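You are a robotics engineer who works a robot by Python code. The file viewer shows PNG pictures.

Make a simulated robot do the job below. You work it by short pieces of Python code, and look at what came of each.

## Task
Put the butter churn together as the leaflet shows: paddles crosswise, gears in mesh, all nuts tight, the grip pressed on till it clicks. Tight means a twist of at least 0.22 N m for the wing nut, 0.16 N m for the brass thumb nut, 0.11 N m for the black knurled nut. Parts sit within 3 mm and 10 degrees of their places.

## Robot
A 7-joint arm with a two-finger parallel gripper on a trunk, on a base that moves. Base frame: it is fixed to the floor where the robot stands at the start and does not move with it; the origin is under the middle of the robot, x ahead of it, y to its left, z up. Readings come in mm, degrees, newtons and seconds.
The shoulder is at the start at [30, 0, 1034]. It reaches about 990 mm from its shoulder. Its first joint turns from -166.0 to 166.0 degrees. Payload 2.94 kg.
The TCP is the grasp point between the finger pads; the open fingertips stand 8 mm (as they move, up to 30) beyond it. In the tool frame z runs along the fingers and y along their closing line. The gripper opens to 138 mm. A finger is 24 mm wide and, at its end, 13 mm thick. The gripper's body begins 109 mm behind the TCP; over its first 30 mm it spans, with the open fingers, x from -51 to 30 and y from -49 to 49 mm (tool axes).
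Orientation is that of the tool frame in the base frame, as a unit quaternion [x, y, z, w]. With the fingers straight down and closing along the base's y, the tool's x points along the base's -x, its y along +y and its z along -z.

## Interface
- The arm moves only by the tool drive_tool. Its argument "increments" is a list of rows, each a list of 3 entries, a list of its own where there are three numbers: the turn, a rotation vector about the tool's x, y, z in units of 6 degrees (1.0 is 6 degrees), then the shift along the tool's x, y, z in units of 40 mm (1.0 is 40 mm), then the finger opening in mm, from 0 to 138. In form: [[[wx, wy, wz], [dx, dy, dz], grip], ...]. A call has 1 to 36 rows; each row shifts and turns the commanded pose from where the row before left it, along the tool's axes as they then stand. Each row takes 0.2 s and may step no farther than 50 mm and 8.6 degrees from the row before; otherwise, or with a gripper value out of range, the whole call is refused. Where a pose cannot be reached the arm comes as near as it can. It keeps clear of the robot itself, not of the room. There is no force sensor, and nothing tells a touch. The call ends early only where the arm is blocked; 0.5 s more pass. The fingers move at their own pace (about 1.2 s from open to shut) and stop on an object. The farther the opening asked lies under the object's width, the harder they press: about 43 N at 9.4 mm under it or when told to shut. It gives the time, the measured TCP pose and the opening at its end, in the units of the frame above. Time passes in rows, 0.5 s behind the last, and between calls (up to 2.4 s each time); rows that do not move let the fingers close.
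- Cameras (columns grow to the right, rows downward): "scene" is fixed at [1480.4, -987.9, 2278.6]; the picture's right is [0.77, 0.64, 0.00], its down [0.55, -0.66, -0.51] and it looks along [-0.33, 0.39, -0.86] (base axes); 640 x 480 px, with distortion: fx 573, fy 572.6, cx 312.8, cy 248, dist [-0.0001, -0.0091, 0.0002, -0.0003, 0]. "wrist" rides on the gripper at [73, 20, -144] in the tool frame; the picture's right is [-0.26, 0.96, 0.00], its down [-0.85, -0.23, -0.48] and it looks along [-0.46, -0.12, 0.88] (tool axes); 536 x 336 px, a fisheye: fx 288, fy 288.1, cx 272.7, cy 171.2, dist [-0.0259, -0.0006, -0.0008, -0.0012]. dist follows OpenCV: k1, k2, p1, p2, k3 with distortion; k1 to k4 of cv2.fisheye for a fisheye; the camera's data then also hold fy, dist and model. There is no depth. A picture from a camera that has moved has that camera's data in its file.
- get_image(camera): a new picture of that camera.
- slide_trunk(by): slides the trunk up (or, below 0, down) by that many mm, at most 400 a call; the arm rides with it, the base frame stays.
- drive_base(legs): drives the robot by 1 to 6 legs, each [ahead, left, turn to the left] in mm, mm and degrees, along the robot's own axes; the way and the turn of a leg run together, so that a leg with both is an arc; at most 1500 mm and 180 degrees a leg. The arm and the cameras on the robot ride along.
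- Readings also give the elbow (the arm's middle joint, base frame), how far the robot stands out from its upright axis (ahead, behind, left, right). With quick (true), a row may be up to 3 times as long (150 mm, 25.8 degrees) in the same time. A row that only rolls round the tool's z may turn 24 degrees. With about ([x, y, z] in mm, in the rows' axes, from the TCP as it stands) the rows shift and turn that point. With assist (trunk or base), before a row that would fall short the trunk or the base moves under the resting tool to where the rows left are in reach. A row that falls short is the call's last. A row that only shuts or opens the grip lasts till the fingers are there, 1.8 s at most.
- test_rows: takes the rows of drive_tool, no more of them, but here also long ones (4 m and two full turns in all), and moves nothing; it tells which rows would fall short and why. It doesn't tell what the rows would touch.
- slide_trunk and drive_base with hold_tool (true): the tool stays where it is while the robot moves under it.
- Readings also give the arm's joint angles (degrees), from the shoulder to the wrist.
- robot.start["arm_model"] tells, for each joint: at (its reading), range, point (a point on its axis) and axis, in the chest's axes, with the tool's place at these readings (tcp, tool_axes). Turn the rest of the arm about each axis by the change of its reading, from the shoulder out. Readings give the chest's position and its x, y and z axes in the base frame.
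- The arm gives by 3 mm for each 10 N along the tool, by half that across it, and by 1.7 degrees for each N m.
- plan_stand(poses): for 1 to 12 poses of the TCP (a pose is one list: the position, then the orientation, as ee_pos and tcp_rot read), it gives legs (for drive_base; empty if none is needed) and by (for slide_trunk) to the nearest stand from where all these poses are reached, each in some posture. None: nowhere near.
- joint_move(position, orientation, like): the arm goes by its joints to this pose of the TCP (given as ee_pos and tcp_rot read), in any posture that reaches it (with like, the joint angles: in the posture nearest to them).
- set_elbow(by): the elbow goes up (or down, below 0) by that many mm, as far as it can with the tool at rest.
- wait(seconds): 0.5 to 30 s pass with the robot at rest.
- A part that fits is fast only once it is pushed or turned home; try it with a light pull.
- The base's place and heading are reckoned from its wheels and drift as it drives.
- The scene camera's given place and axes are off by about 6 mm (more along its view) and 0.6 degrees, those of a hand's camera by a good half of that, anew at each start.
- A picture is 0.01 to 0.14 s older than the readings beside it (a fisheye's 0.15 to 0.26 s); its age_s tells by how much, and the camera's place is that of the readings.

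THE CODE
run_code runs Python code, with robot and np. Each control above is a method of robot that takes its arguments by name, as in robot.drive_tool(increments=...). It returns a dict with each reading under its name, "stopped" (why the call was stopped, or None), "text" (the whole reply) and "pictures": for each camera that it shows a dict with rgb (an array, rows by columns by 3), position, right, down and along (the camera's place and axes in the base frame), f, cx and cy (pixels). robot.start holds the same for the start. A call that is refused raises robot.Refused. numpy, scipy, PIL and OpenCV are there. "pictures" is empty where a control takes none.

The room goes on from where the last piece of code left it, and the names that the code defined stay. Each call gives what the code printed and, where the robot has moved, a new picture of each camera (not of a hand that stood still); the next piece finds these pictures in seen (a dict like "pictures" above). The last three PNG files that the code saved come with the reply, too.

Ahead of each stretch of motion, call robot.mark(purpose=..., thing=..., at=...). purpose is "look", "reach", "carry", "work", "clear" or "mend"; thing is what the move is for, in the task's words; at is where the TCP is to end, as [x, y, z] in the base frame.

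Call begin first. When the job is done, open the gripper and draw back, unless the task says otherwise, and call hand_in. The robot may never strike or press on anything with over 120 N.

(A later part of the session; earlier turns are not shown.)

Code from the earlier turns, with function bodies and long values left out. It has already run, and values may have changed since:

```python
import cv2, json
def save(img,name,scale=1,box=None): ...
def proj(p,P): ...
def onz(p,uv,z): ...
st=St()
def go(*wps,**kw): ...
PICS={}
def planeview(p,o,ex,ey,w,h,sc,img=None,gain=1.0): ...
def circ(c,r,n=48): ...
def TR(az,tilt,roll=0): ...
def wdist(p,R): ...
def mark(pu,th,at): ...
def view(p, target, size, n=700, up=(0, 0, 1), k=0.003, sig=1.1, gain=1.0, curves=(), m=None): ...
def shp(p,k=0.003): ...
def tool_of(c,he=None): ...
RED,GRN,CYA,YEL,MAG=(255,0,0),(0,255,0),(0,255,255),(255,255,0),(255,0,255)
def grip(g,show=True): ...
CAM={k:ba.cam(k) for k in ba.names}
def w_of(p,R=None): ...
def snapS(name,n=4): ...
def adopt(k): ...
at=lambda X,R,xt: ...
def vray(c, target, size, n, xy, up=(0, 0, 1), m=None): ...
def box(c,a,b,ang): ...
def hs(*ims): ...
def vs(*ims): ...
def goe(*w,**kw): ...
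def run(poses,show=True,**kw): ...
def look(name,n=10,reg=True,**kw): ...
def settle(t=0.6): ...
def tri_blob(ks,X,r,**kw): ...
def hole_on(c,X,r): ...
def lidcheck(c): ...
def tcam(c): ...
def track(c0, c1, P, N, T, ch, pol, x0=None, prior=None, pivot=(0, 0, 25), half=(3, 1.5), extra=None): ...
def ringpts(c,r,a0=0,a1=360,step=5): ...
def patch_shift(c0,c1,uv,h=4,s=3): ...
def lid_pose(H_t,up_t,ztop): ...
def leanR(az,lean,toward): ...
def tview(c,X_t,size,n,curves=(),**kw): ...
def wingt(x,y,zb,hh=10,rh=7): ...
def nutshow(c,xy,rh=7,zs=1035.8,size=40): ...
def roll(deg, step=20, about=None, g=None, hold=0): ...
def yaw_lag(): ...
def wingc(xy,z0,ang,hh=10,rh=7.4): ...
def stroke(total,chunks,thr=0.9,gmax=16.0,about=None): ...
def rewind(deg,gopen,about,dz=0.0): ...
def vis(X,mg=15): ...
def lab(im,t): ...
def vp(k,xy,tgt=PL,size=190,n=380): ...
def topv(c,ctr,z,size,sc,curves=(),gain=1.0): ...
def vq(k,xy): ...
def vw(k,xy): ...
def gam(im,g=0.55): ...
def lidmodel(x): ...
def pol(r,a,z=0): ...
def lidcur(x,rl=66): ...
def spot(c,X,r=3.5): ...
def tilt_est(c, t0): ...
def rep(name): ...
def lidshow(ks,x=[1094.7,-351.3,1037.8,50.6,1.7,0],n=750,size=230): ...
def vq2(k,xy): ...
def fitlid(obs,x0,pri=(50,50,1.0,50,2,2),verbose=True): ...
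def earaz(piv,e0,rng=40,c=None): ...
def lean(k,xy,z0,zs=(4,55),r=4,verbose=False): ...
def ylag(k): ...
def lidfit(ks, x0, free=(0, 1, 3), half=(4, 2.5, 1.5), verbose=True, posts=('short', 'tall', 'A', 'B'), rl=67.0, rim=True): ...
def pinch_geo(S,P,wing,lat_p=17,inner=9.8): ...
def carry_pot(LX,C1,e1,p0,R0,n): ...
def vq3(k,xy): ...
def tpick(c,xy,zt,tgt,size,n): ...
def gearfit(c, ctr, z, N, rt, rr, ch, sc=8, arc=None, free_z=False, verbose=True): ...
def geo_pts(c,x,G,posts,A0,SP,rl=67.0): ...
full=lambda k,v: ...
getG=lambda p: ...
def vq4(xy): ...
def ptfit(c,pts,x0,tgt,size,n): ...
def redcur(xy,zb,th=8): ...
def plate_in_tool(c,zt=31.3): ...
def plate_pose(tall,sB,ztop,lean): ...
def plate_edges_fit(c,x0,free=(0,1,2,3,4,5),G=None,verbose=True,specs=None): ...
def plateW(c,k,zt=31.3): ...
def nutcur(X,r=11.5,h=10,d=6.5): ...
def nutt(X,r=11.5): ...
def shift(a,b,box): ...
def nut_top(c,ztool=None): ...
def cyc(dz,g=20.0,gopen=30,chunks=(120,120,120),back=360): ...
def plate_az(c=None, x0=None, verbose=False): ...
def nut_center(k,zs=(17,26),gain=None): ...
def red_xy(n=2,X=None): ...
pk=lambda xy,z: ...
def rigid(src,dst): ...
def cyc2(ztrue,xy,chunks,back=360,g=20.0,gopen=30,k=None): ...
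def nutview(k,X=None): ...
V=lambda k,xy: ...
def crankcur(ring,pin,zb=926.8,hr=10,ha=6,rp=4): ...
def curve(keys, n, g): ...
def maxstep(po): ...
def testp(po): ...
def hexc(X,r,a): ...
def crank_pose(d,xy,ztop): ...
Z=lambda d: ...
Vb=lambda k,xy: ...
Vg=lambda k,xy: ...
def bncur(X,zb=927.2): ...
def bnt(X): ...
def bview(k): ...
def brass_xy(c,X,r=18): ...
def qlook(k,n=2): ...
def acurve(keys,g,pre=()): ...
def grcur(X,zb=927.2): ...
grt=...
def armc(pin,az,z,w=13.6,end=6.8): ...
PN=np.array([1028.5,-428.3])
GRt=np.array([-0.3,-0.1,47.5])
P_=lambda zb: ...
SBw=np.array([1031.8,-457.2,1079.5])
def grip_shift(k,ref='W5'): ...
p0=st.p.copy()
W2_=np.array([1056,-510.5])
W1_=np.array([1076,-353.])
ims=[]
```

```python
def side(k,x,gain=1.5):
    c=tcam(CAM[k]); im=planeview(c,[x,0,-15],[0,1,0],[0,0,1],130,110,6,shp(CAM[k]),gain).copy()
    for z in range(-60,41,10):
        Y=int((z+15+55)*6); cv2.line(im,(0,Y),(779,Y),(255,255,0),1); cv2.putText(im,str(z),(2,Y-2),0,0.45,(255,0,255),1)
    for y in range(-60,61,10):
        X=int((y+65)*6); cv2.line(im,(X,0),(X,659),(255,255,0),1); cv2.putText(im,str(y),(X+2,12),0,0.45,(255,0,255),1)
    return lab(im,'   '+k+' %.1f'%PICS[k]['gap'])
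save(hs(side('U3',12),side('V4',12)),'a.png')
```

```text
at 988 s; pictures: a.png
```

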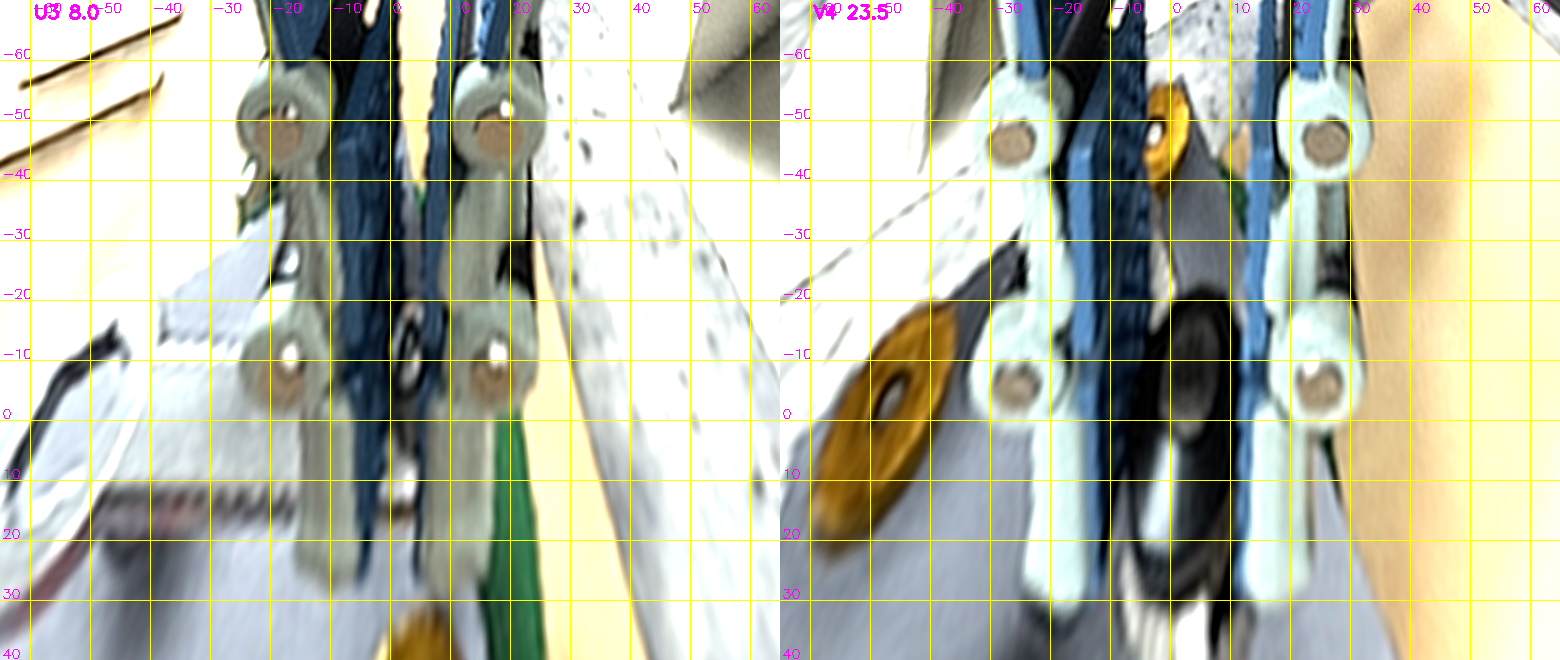

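```python
settle(0.5); look('W9',n=3); adopt('W9'); p0=st.p.copy(); WN1=np.array([1076.3,-351.3])
mark('clear','brown grip',p0+[0,0,28])
run([(p0,st.R,38),(p0+[0,0,14],st.R,38)],False)
Rw=leanR(120,3.5,44); WT=np.array([0,0,25.0]); pw=at([*WN1,1048.5],Rw,WT); print(pw,wdist(pw,Rw),wdist(pw+[0,0,26],Rw))
mark('mend','wing nut',pw)
po=acurve([(0,st.p,55,0,44),(0.2,p0+[2,3,30],64,0.5,44),(0.6,[1060,-372,1160],97,3.5,44),(1,pw+[0,0,27],120,3.5,44)],26); print(maxstep(po),len(po),max(wdist(q,S) for q,S,g in po))
if testp(po+[(pw,Rw,26)]):
    run(po); settle(0.6); look('X1',n=6); snapS('S30'); c=CAM['X1']
    def wcur(S,az): return [(circ([*S,1049],7.3),RED),(circ([*S,1049],2.6),RED)]+[(box(np.r_[S,1057]+pol(14.3,az+a),5.5,3.8,az),CYA) for a in(0,180)]
    save(hs(view(c,[*WN1,1050],60,600,gain=1.5,curves=wcur(WN1,120)),view(c,[1040,-430,1105],80,600,gain=1.4)),'a.png')
```

```text
W9 n 3363 med px 0.13 tool [1029.27 -429.27 1146.17] [54.94  0.11  0.02] d [ 0.03 -0.11 -0.24 -1.7   0.97  1.17] sd [0.01 0.01 0.   0.08 0.07 0.05] vs cmd 
   true - cmd [ 1.03 -0.78  1.17] [ 0.1  -0.05 -0.06]
[1075.2  -352.36 1073.45] 696.8167759017613 701.4816469480529
(np.float64(16.9), np.float64(7.65)) 14 702.6082564592031
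every row is in reach
t 992.4 pos [1075.9 -352.  1099.3] err [ 0.7  0.3 -1.2] rot err [-0.05  0.22 -0.09] gap 26.2 J [47.5, 64.1, 20.3, 31.4, -18.3, 82.8, -71.1] stop None
X1 n 1230 med px 0.21 tool [1075.63 -352.28 1099.15] [119.65   0.97  -3.1 ] d [ 0.04  0.11 -0.2   1.18 -0.62  0.08] sd [0.02 0.01 0.01 0.14 0.1  0.11] vs cmd 
   true - cmd [ 0.43  0.08 -1.31] [-0.04  0.32 -0.32]
at 993 s; pictures: scene, wrist, a.png
```

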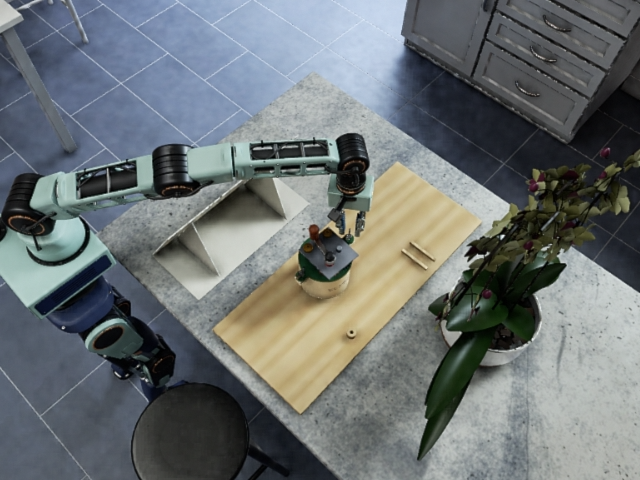

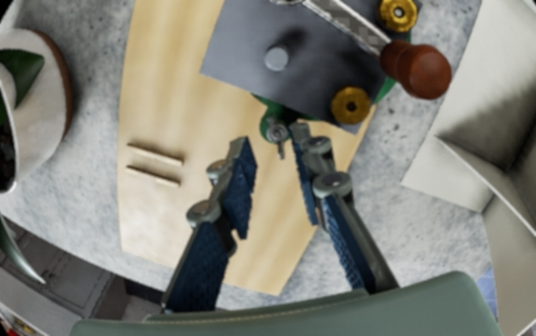

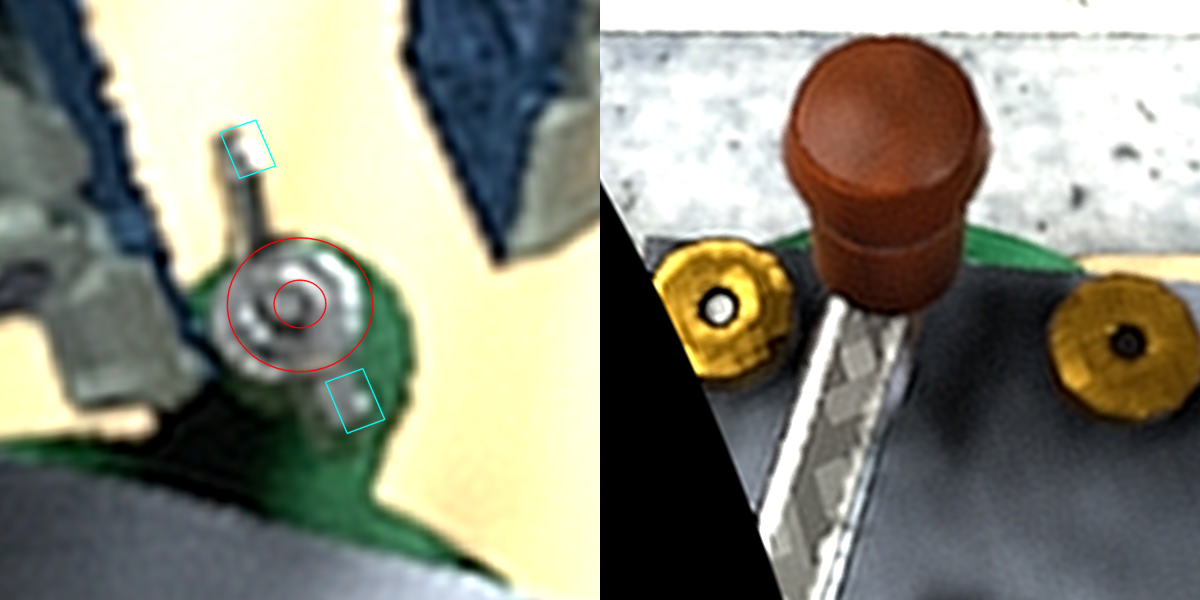

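```python
adopt('X1'); WN1=np.array([1075.4,-352.2]); pw=at([*WN1,1048.5],Rw,WT)
goe(dict(p=pw+[0,0,14],R=Rw,g=25,n=1),dict(p=pw,g=24,v=8)); settle(0.5); look('X2',n=3); print('free',np.round(yaw_lag(),2))
grip(0); settle(0.5); look('X3',n=3); print('gripped',np.round(yaw_lag(),2))
save(hs(*[lab(view(CAM[k],[*WN1,1050],60,600,gain=1.5,curves=wcur(WN1,120)),k) for k in('X2','X3')]),'a.png')
```

```text
t 994.3 pos [1075.  -352.6 1073.7] err [0.7 0.6 0.2] rot err [0.13 0.09 0.42] gap 23.8 J [48.4, 63.3, 20.1, 37.3, -18.3, 77.7, -70.7] stop None
X2 n 1033 med px 0.21 tool [1074.25 -353.37 1073.62] [120.18   0.99  -3.35] d [ 0.02  0.15 -0.27  0.03 -0.47  1.08] sd [0.03 0.02 0.01 0.15 0.09 0.11] vs cmd 
   true - cmd [-0.05 -0.11  0.16] [0.1  0.11 0.22]
free [0.49 0.26]
t 995.6 pos [1074.9 -352.7 1073.6] err [0.6 0.5 0.1] rot err [ 0.28 -0.12  0.26] gap 15.3 J [48.4, 63.2, 20.1, 37.6, -18.3, 77.5, -70.6] stop None
X3 n 1047 med px 0.20 tool [1074.05 -353.49 1073.61] [120.18   0.98  -3.43] d [ 0.02  0.15 -0.28  0.06 -0.46  1.05] sd [0.03 0.02 0.01 0.15 0.09 0.1 ] vs cmd 
   true - cmd [-0.26 -0.23  0.16] [0.13 0.04 0.21]
gripped [0.49 0.26]
at 996 s; pictures: scene, wrist, a.png
```

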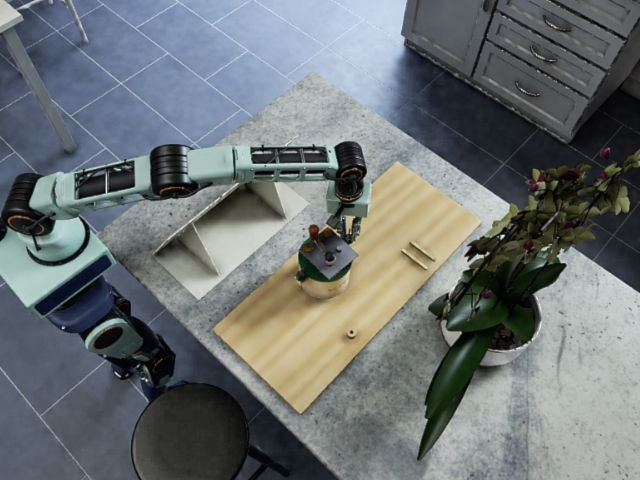

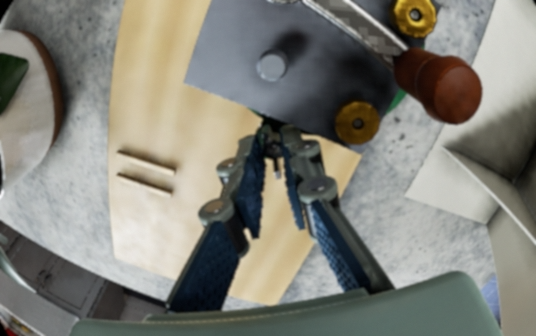

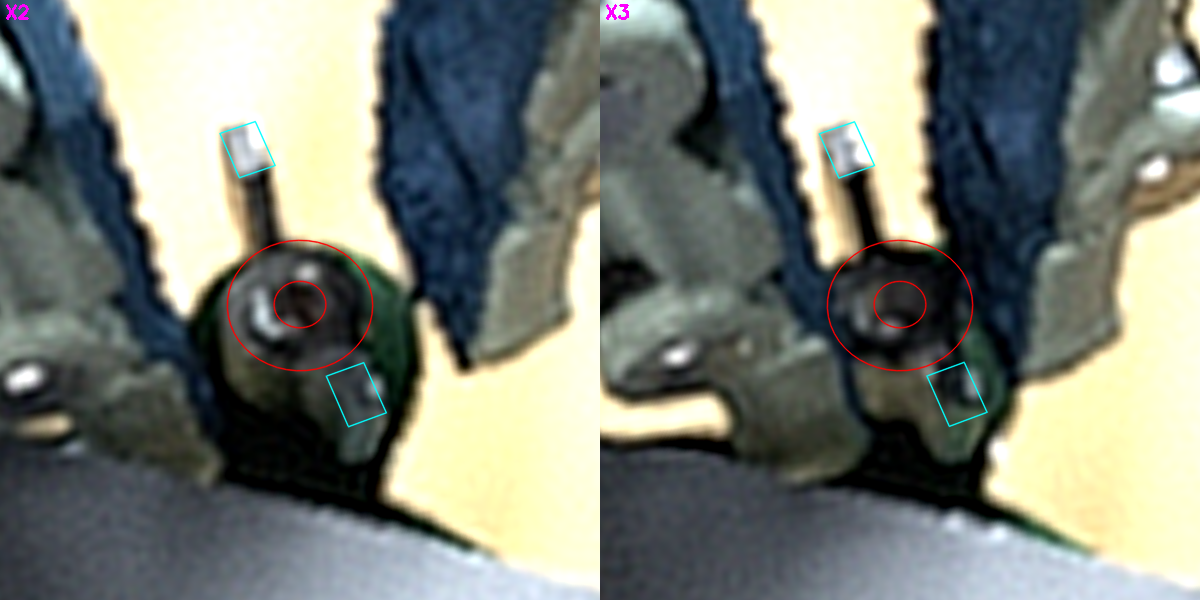

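```python
def scene_f(n=2): return np.mean([robot.get_image(camera='scene')['pictures']['scene']['rgb'].astype(np.float32) for _ in range(n)],0)
def green(f): return cv2.GaussianBlur(((f[...,1]-(f[...,0]+f[...,2])/2)/(f.sum(2)+30)+0.15*np.log(f.mean(2)+10)*-1).astype(np.float32),(0,0),0.7)
def track(f0,f1,X,h=9):
    u,v=np.round(proj(CAM['S'],X)[0]).astype(int); A,B=green(f0),green(f1); W=np.array([[1,0,u-h],[0,1,v-h]],np.float32)
    try: _,W=cv2.findTransformECC(A[v-h:v+h+1,u-h:u+h+1].copy(),B,W,cv2.MOTION_TRANSLATION,(3,80,1e-5),None,1)
    except Exception: return np.array([99.,99.])
    d=W[:,2]-[u-h,v-h]; return (onz(CAM['S'],np.array([u,v])+d,X[2])-onz(CAM['S'],np.array([u,v],float),X[2]))[:2]
mark('mend','wing nut',st.p); f0=scene_f(3); base=np.mean(yaw_lag()); done=0; hi=0; E2=np.array([1055,-512,1035.])
for d in (30,24,16,16,12,10,10,8,8,8,8,8,8,8):
    roll(d,8 if d>10 else 4); done+=d; l=np.mean(yaw_lag())-base; m=track(f0,scene_f(),E2)
    print(done,'gap',st.gap,'lag %.2f'%l,'z %.1f'%w_of(st.mp)[2],'far ear moved',np.round(m,1))
    hi=hi+1 if l>0.5 else 0
    if np.linalg.norm(m)>4 or hi>=2 or l>0.7: break
settle(0.6); look('X4',n=4); c=CAM['X4']
save(hs(view(c,[*WN1,1050],60,600,gain=1.5,curves=wcur(WN1,120-done)),view(c,[1040,-430,1105],80,600,gain=1.4)),'a.png')
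```

```text
30 gap 4.5 lag 1.03 z 1076.1 far ear moved [99. 99.]
X4 n 2187 med px 0.15 tool [1075.31 -357.32 1076.31] [91.07  1.94 -2.86] d [-0.05 -0.06 -0.2   0.39  0.22  0.63] sd [0.01 0.01 0.01 0.08 0.06 0.05] vs cmd 
   true - cmd [ 1.01 -4.06  2.86] [-0.49 -0.35  1.1 ]
at 998 s; pictures: scene, wrist, a.png
```

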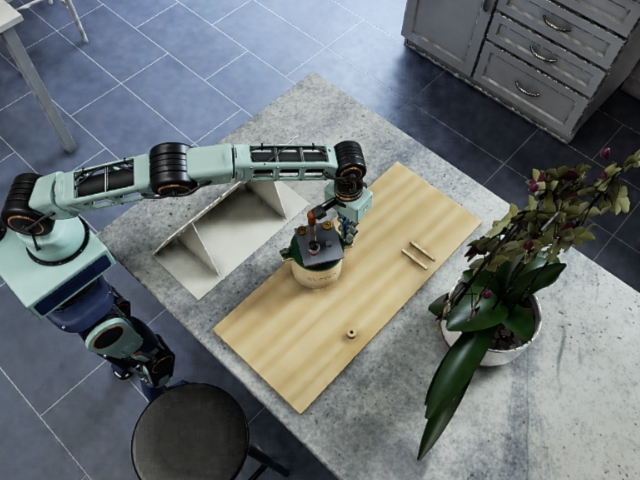

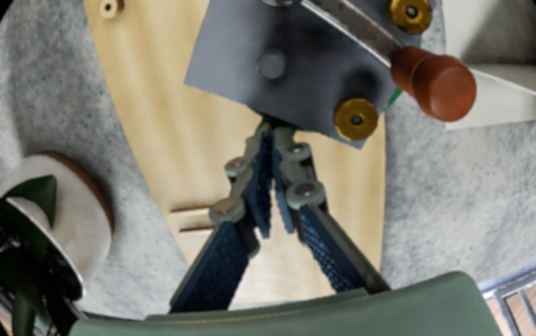

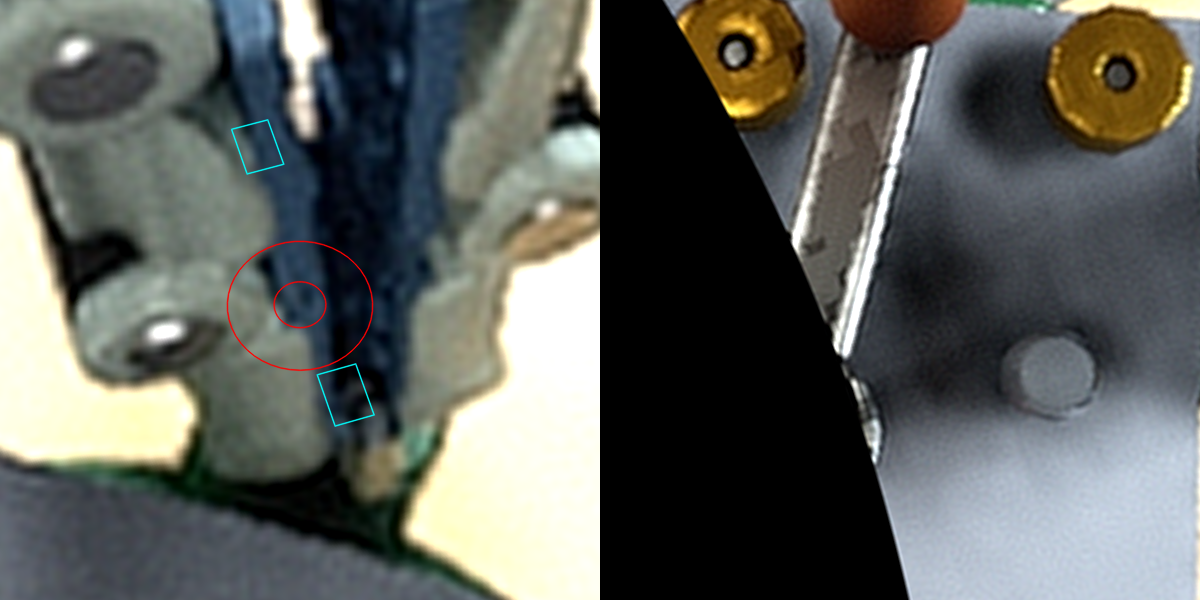

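```python
print(st.last['joint angles']); run([(st.p,st.R,13)],False); settle(0.6); look('X5',n=4); print(yaw_lag(),st.gap); snapS('S31')
c=CAM['X5']; tp_,tR_=tool_of(c)
save(hs(view(c,[1075,-356,1050],60,600,gain=1.8),view(CAM['S31'],[1040,-420,1010],280,600)),'a.png')
```

```text
[47.9, 62.8, 18.3, 37.7, -17.3, 77.7, -41.9]
X5 n 2199 med px 0.14 tool [1073.69 -353.8  1075.85] [89.92  2.36 -2.62] d [ 0.13  0.01 -0.22  0.75 -0.04  0.52] sd [0.01 0.01 0.01 0.08 0.06 0.05] vs cmd 
   true - cmd [-0.61 -0.54  2.4 ] [-0.07 -0.1  -0.03]
(np.float64(0.20098217410174962), np.float64(0.1541348109862162)) 12.8
at 999 s; pictures: scene, wrist, a.png
```

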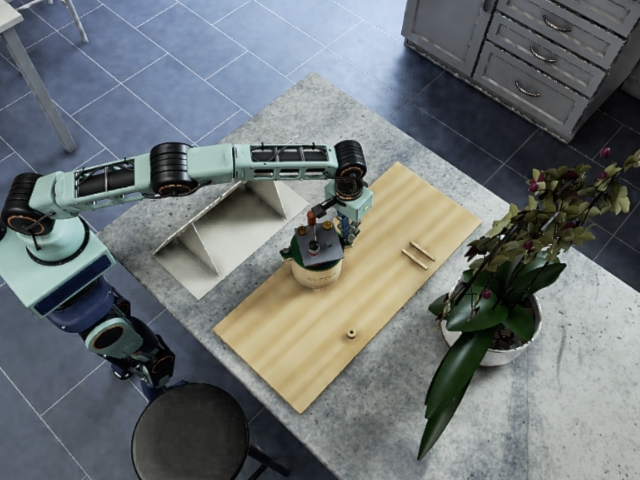

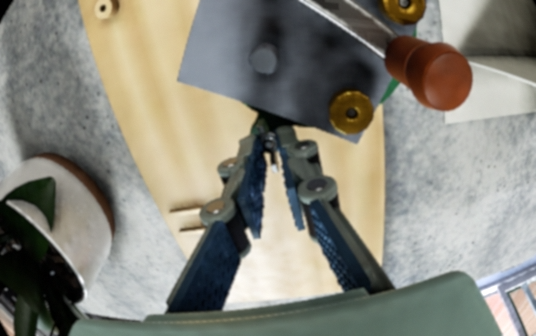

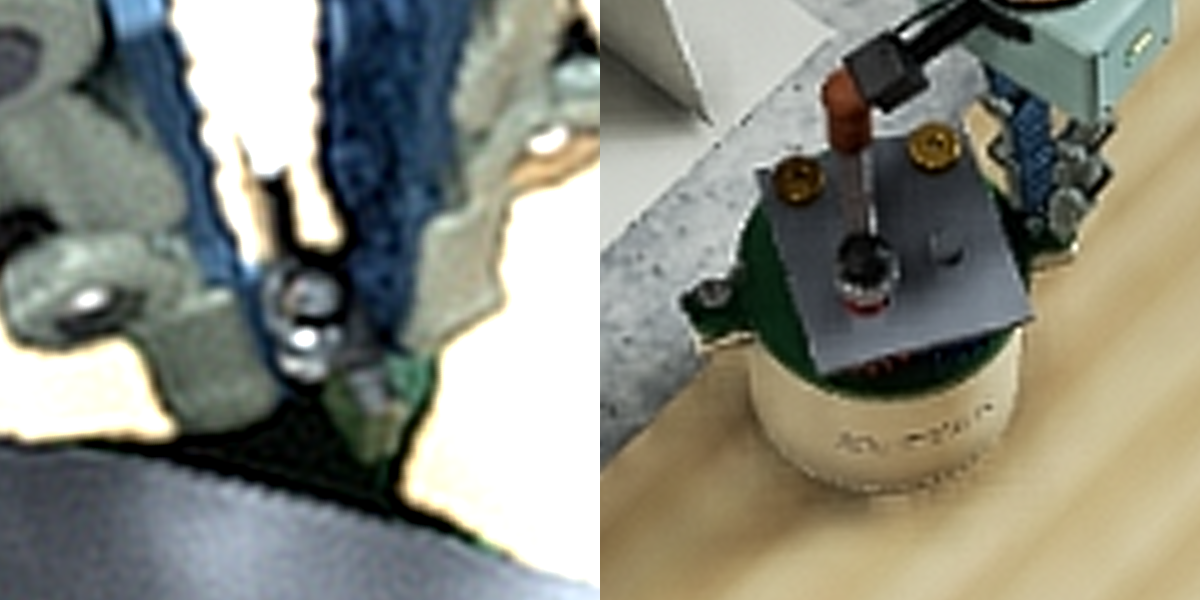

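```python
c=CAM['X5']
Aq=brass_xy(c,np.array([1023,-375,1080.])); Aq=brass_xy(c,np.r_[Aq,1080]); Aq0=brass_xy(CAM['X2'],np.array([1039.5,-394.5,1080.]))
KN0=onz(CAM['X2'],np.array([271.,66.]),1081); KN1=onz(c,np.array([264.,59.]),1081); print(Aq0,Aq,KN0,KN1)
f_,th=rigid([Aq0,KN0[:2]],[Aq,KN1[:2]]); WN2=f_([1054.3,-510.3]); GRw=f_([1028.8,-428.3]); print(th,WN2,GRw,f_([1064.8,-431.3]))
adopt('X5'); p0=st.p.copy(); mark('mend','wing nut',[*WN2,1079])
po=acurve([(0,p0,90,3.5,44),(0.14,p0+[-1,-1,24],90,3.5,44),(0.34,[1052,-383,1150],93,3,44),(0.54,[1018,-428,1168],96,1.5,44),(0.78,[WN2[0]+4,WN2[1]+5,1150],99,0,44),(1,[*WN2,1100],100,0,44)],26); print(maxstep(po),len(po),max(wdist(q,S) for q,S,g in po))
po[0]=(po[0][0],po[0][1],16)
if testp(po):
    run(po); settle(0.6); look('X6',n=8); c=CAM['X6']
    save(hs(view(c,[*WN2,1050],60,700,gain=1.5,curves=wcur(WN2,96+th)),view(c,[*GRw,1105],70,700,gain=1.4)),'a.png')
```

```text
[1040.44 -394.96] [1025.49 -378.37] [1089.54 -409.63 1081.  ] [1061.05 -414.24 1081.  ]
-28.618111221079236 [ 982.16 -486.  ] [ 999.05 -401.8 ] [1029.22 -421.68]
(np.float64(38.7), np.float64(2.27)) 10 699.2150688105568
every row is in reach
t 1001.6 pos [ 986.5 -485.8 1096.7] err [ 4.3  0.2 -3.3] rot err [ 0.42 -0.21  0.62] gap 25.9 J [60.0, 34.6, 20.7, 87.1, -13.1, 60.4, -50.8] stop None
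X6 n 1166 med px 0.14 tool [ 984.02 -485.03 1098.23] [100.33   0.41  -0.15] d [ 0.09  0.14 -0.39 -0.83  0.48  1.75] sd [0.02 0.02 0.02 0.16 0.14 0.1 ] vs cmd 
   true - cmd [ 1.86  0.97 -1.77] [ 0.43 -0.08  0.33]
at 1002 s; pictures: scene, wrist, a.png
```

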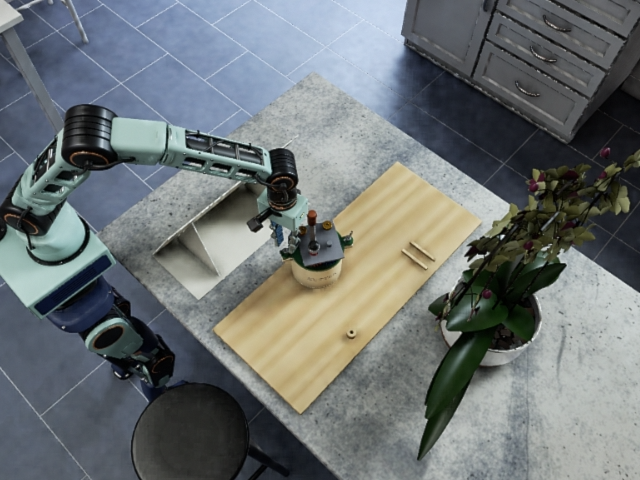

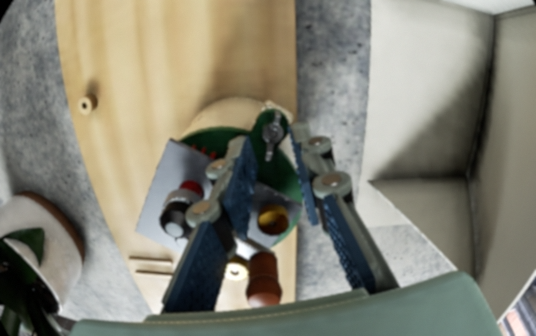

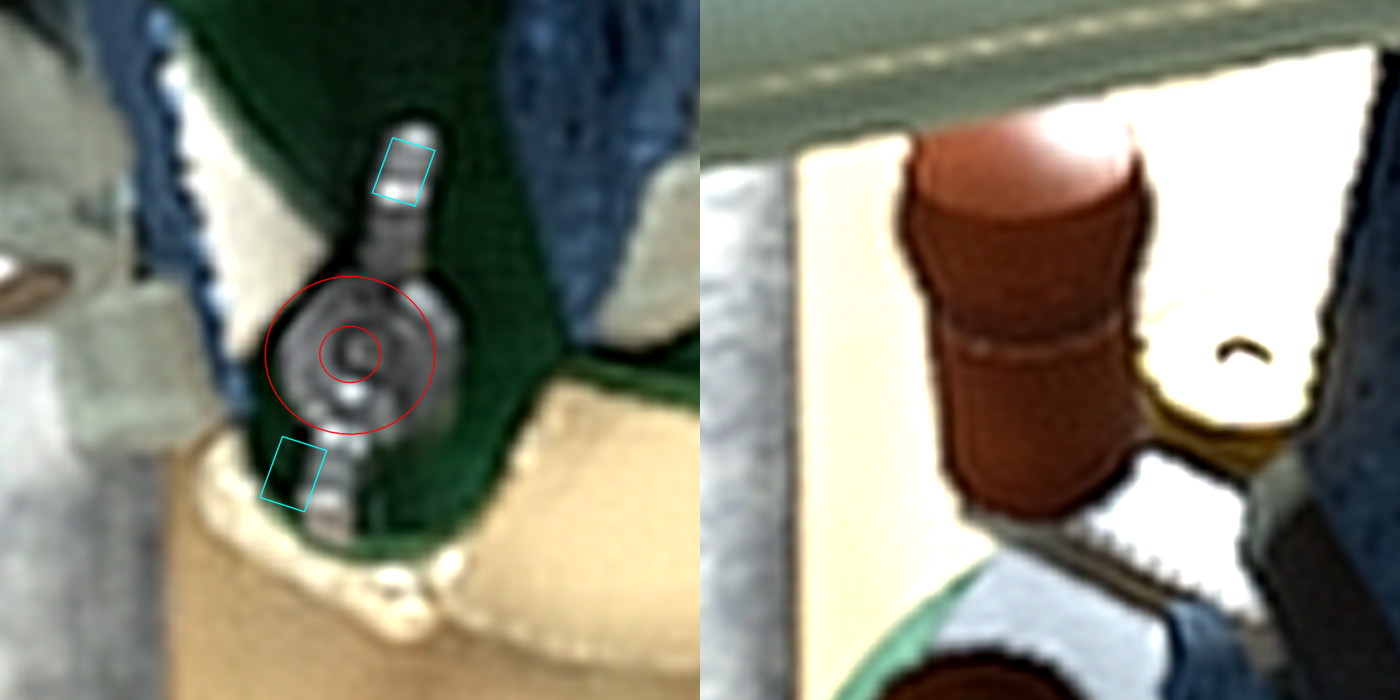

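```python
c=CAM['X6']; tg=[*GRw,1105]
G6=onz(c,vray(c,tg,70,700,(337,450)),1096.5); print(G6)
az6=160+th
def both(G,zg,za,az): return [(circ([*G[:2],zg],10.2),CYA),(circ([*G[:2],zg+20],10.2),CYA)]+armc(G[:2],az,za,w=13.6)[:1]+[(armc(G[:2],az,za-6,w=13.6)[0][0],GRN)]
ims=[view(c,[G6[0]+3,G6[1]-3,1100],50,750,gain=g,curves=cv) for g,cv in((1.0,both(G6,1096.5,1096.3,az6)),(1.0,()))]
save(hs(gam(ims[0],0.7),gam(ims[1],0.7)),'a.png')
c=CAM['X2']; G2=np.array([1028.8,-428.3]); ims=[view(c,[*G2,1104],56,750,gain=g,curves=cv) for g,cv in((1.0,both(G2,1096.5,1096.3,160)),(1.0,()))]
save(hs(gam(ims[0],0.7),gam(ims[1],0.7)),'b.png')
```

```text
[ 997.04 -407.19 1096.5 ]
at 1002 s; pictures: a.png, b.png
```

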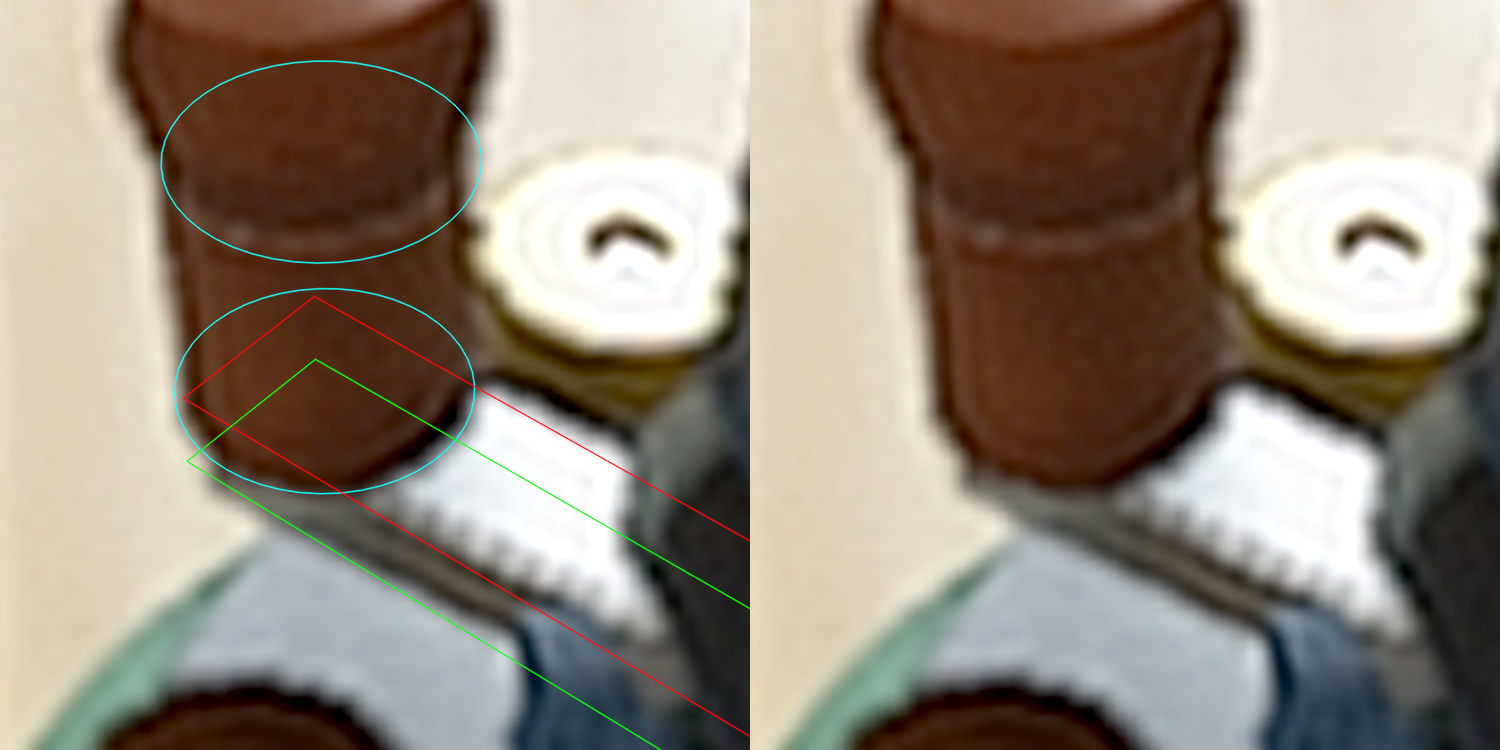

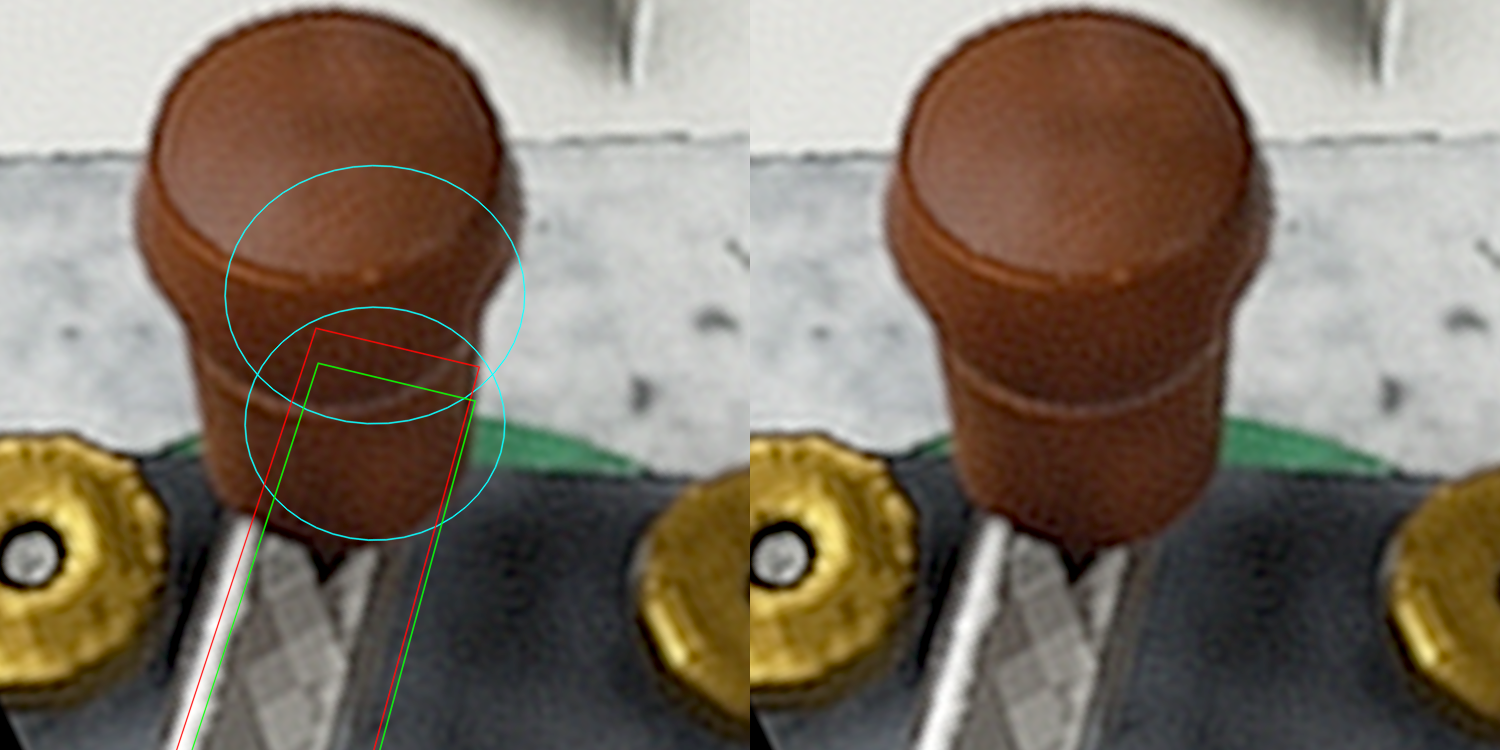

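```python
adopt('X6'); WN2=np.array([982.9,-486.1]); R=TR(73,0)
goe(dict(p=[*WN2,1092],R=TR(80,0),g=20,w=7.5),dict(p=[*WN2,1078.3],R=R,g=16,v=7)); settle(0.5); look('X7',n=4); base=np.mean(yaw_lag()); print('free',base)
c=CAM['X7']; save(view(c,[*WN2,1050],60,700,gain=1.7,curves=wcur(WN2,73)),'a.png')
```

```text
t 1003.7 pos [ 983.2 -487.3 1077.8] err [ 0.3 -1.2 -0.5] rot err [-0.18 -0.14  0.23] gap 15.3 J [56.3, 35.5, 15.8, 88.1, -11.0, 58.0, -24.8] stop None
X7 n 2144 med px 0.14 tool [ 982.47 -485.65 1077.46] [73.   -0.17 -0.11] d [ 0.12 -0.06 -0.31 -1.6   1.09  0.21] sd [0.02 0.01 0.01 0.09 0.08 0.07] vs cmd 
   true - cmd [-0.43  0.45 -0.84] [-0.19 -0.05  0.  ]
free 0.27189148114052863
at 1004 s; pictures: scene, wrist, a.png
```

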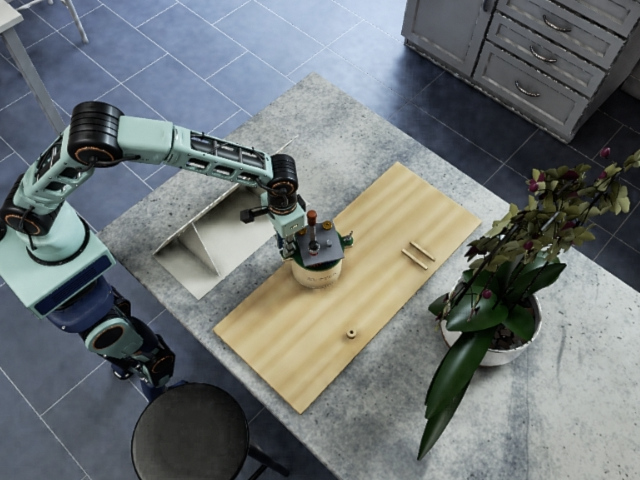

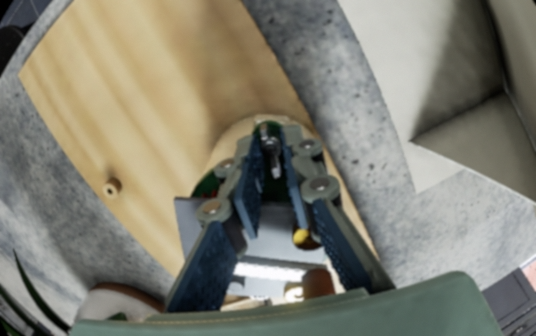

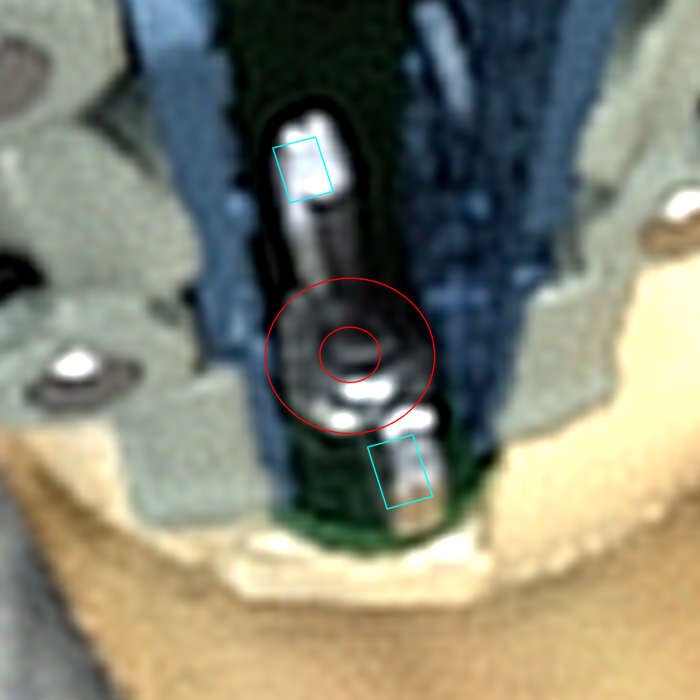

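```python
grip(0); f0=scene_f(3); done=0; E1=np.array([1078,-352,1035.])
for d in (4,4,6,8,10,10,10,10,10,10):
    roll(d,4); done+=d; l=np.mean(yaw_lag())-base; m=track(f0,scene_f(),E1)
    print(done,'gap',st.gap,'lag %.2f'%l,'pos',np.round(w_of(st.mp),1),'far ear moved',np.round(m,1))
    if np.linalg.norm(m)>3: break
settle(0.6); look('X8',n=4); c=CAM['X8']; snapS('S32')
save(hs(view(c,[*WN2,1050],60,600,gain=1.7,curves=wcur(WN2,73-done)),view(CAM['S32'],[1040,-420,1010],280,600)),'a.png')
```

```text
t 1005.0 pos [ 984.5 -487.5 1076.8] err [ 1.6 -1.4 -1.5] rot err [-0.28 -0.2   0.32] gap 3.8 J [56.3, 35.5, 15.7, 88.2, -11.1, 57.8, -24.7] stop None
4 gap 3.8 lag -0.07 pos [ 984.3 -487.4 1076.8] far ear moved [ 0.1 -0. ]
8 gap 3.8 lag -0.01 pos [ 984.1 -487.4 1076.8] far ear moved [-0.   0.1]
14 gap 3.8 lag 0.26 pos [ 982.8 -487.4 1075.5] far ear moved [ 0.  -0.3]
22 gap 3.8 lag 0.20 pos [ 982.5 -487.3 1075.4] far ear moved [ 0.2 -0.7]
32 gap 3.8 lag 0.21 pos [ 982.3 -487.2 1075.4] far ear moved [ 0.4 -0.4]
42 gap 3.8 lag -0.14 pos [ 982.1 -486.7 1075.9] far ear moved [ 0.7 -0.6]
52 gap 3.8 lag -0.24 pos [ 982.  -486.6 1075.9] far ear moved [ 0.8 -0.7]
62 gap 3.8 lag 0.06 pos [ 982.  -486.5 1075.9] far ear moved [ 0.9 -0.8]
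72 gap 3.8 lag 0.14 pos [ 982.  -486.5 1075.8] far ear moved [ 0.7 -0.7]
82 gap 3.8 lag 0.09 pos [ 981.8 -486.4 1075.8] far ear moved [ 0.3 -0.5]
X8 n 375 med px 0.22 tool [ 982.41 -485.45 1076.57] [-8.9  -0.01  0.02] d [-0.01 -0.1  -0.35  0.84 -0.04  0.22] sd [0.04 0.06 0.02 0.25 0.21 0.27] vs cmd 
   true - cmd [-0.49  0.65 -1.73] [0.02 0.01 0.1 ]
at 1029 s; pictures: scene, wrist, a.png
```

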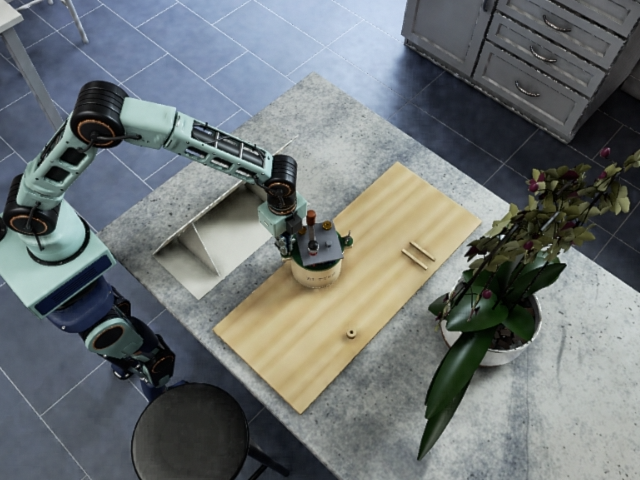

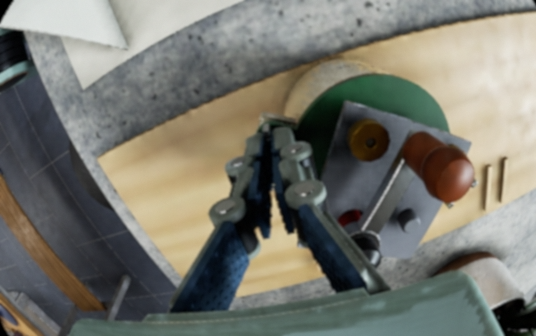

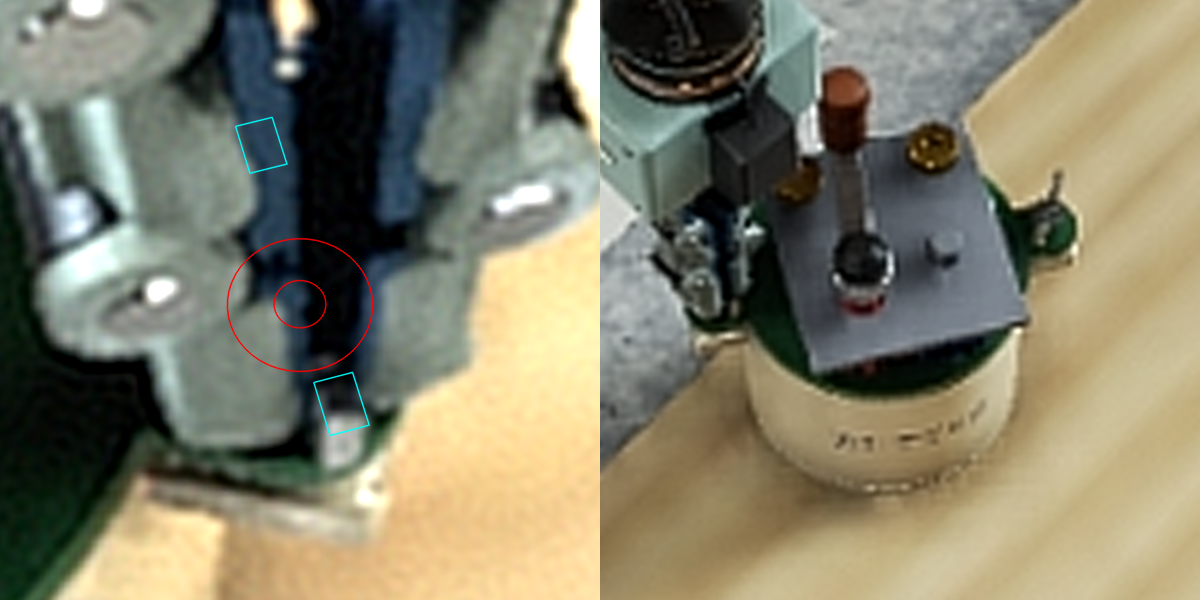

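```python
f0=scene_f(2); d2=0; hi=0; l=0
while d2<108:
    d=12 if l<0.3 and d2<60 else 6
    roll(d,6 if d>6 else 3); d2+=d; l=np.mean(yaw_lag())-base; m=track(f0,scene_f(1),E1)
    print(d2,'gap',st.gap,'lag %.2f'%l,'pos',np.round(w_of(st.mp),1),'far ear moved',np.round(m,1),'j7',st.last['joint angles'][6],'t',st.last['clock'])
    if np.linalg.norm(m)>3 or l>0.7: break
settle(0.6); look('X9',n=3); c=CAM['X9']; print(np.mean(yaw_lag())-base)
save(view(c,[*WN2,1050],60,600,gain=1.7,curves=wcur(WN2,73-done-d2)),'a.png')
```

```text
12 gap 3.8 lag -0.26 pos [ 983.  -486.8 1076.2] far ear moved [-0.1 -0.3] j7 58.3 t 1034.5
24 gap 3.8 lag 0.12 pos [ 982.7 -486.6 1076.1] far ear moved [ 0.  -0.5] j7 69.4 t 1036.3
36 gap 3.8 lag 0.08 pos [ 982.7 -486.5 1076.1] far ear moved [-0.3 -0.4] j7 80.0 t 1038.3
48 gap 3.8 lag 0.15 pos [ 982.7 -486.5 1076.1] far ear moved [ 0.1 -0.4] j7 90.5 t 1040.4
60 gap 3.8 lag -0.04 pos [ 982.8 -486.4 1076.1] far ear moved [ 0.  -0.4] j7 101.3 t 1042.4
66 gap 3.8 lag -0.03 pos [ 983.4 -486.8 1076.1] far ear moved [-0.1 -0.4] j7 106.4 t 1043.0
72 gap 3.8 lag -0.05 pos [ 982.6 -486.  1075.9] far ear moved [-0.1 -0.5] j7 111.7 t 1043.9
78 gap 3.8 lag 0.23 pos [ 982.6 -485.9 1075.9] far ear moved [ 0.3 -0.5] j7 116.9 t 1045.8
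84 gap 3.8 lag 0.29 pos [ 982.6 -485.9 1075.9] far ear moved [ 0.1 -0.4] j7 122.0 t 1046.4
90 gap 3.8 lag 0.29 pos [ 982.4 -485.8 1075.9] far ear moved [ 0.1 -0.5] j7 127.6 t 1047.0
96 gap 3.8 lag -0.05 pos [ 982.5 -485.9 1075.9] far ear moved [ 0.1 -0.4] j7 133.1 t 1047.7
102 gap 3.8 lag 0.14 pos [ 982.5 -485.9 1075.9] far ear moved [ 0.4 -0.8] j7 138.2 t 1048.4
108 gap 3.8 lag 0.12 pos [ 982.5 -485.9 1075.9] far ear moved [ 0.3 -0.4] j7 144.4 t 1049.1
X9 n 279 med px 0.15 tool [ 982.73 -486.34 1076.2 ] [-116.88    0.18    0.1 ] d [-0.09  0.06 -0.33  1.68  1.78  0.65] sd [0.06 0.05 0.01 0.33 0.32 0.12] vs cmd 
   true - cmd [-0.17 -0.24 -2.1 ] [-0.21 -0.01  0.12]
0.128311612330688
at 1050 s; pictures: scene, wrist, a.png
```

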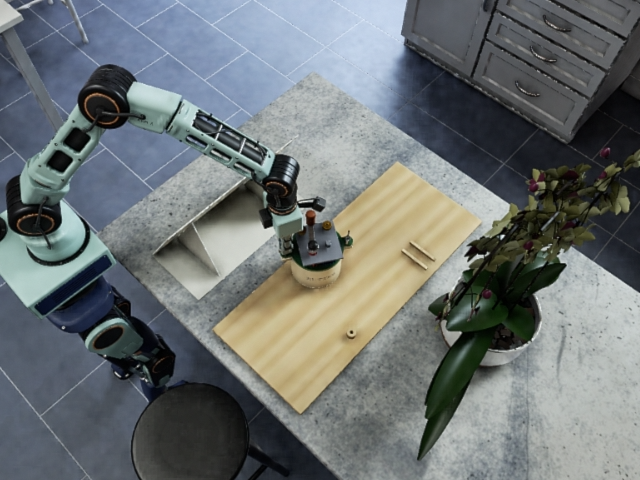

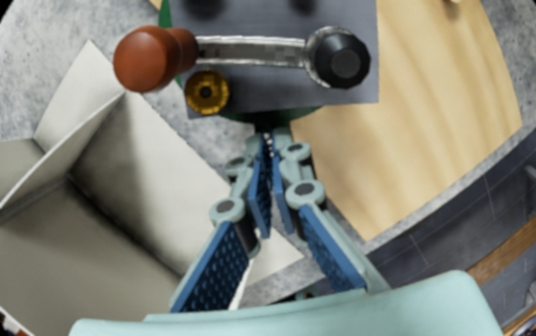

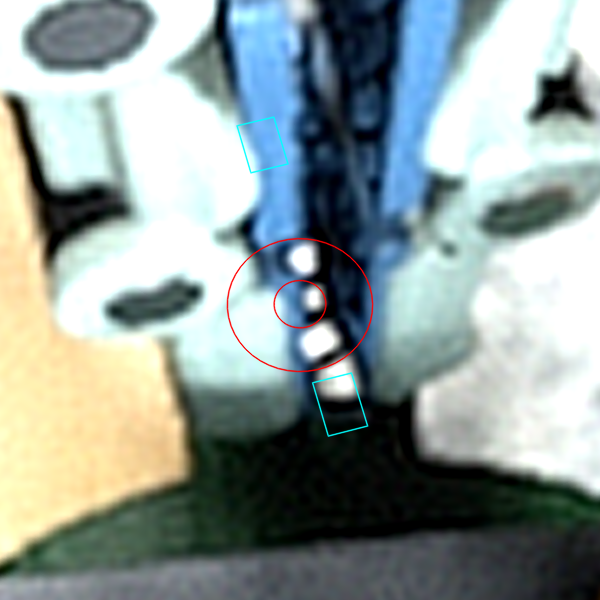

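```python
d3=0
while d3<24:
    roll(6,3); d3+=6; l=np.mean(yaw_lag())-base; m=track(f0,scene_f(1),E1)
    print(d3,'gap',st.gap,'lag %.2f'%l,'pos',np.round(w_of(st.mp),1),'far ear moved',np.round(m,1),'j7',st.last['joint angles'][6],'t',st.last['clock'])
    if np.linalg.norm(m)>3 or l>0.7: break
ims=[]
for k,X in (('R4',(1060,-510)),('R5',(1060,-510)),('R6',(1060,-510)),('R7',(1060,-510)),('R9',(1060,-510)),('R11',(1060,-510)),('T3',(1055,-511)),('T9',(1055,-511))): ims.append(lab(topv(CAM[k],X,1056,56,3.4,gain=1.4),k))
im2=[lab(topv(CAM[k],X,1056,56,3.4,gain=1.4),k) for k,X in (('R4',(1064,-352)),('R5',(1064,-352)),('R6',(1064,-352)),('R7',(1064,-352)),('R9',(1064,-352)),('R11',(1064,-352)),('T3',(1075,-353)),('T9',(1075,-353)))]
save(vs(hs(*ims),hs(*im2)),'a.png')
```

```text
6 gap 3.8 lag 0.02 pos [ 981.5 -485.7 1076.6] far ear moved [-0.1 -0.5] j7 149.8 t 1050.4
12 gap 3.8 lag 0.03 pos [ 981.5 -485.7 1076.5] far ear moved [ 0.2 -0.5] j7 155.0 t 1051.2
18 gap 3.8 lag 0.21 pos [ 981.5 -485.6 1076.5] far ear moved [ 0.1 -0.6] j7 160.1 t 1051.8
24 gap 3.8 lag 0.28 pos [ 981.6 -485.7 1076.5] far ear moved [ 0.2 -0.7] j7 165.2 t 1052.4
at 1052 s; pictures: scene, wrist, a.png
```

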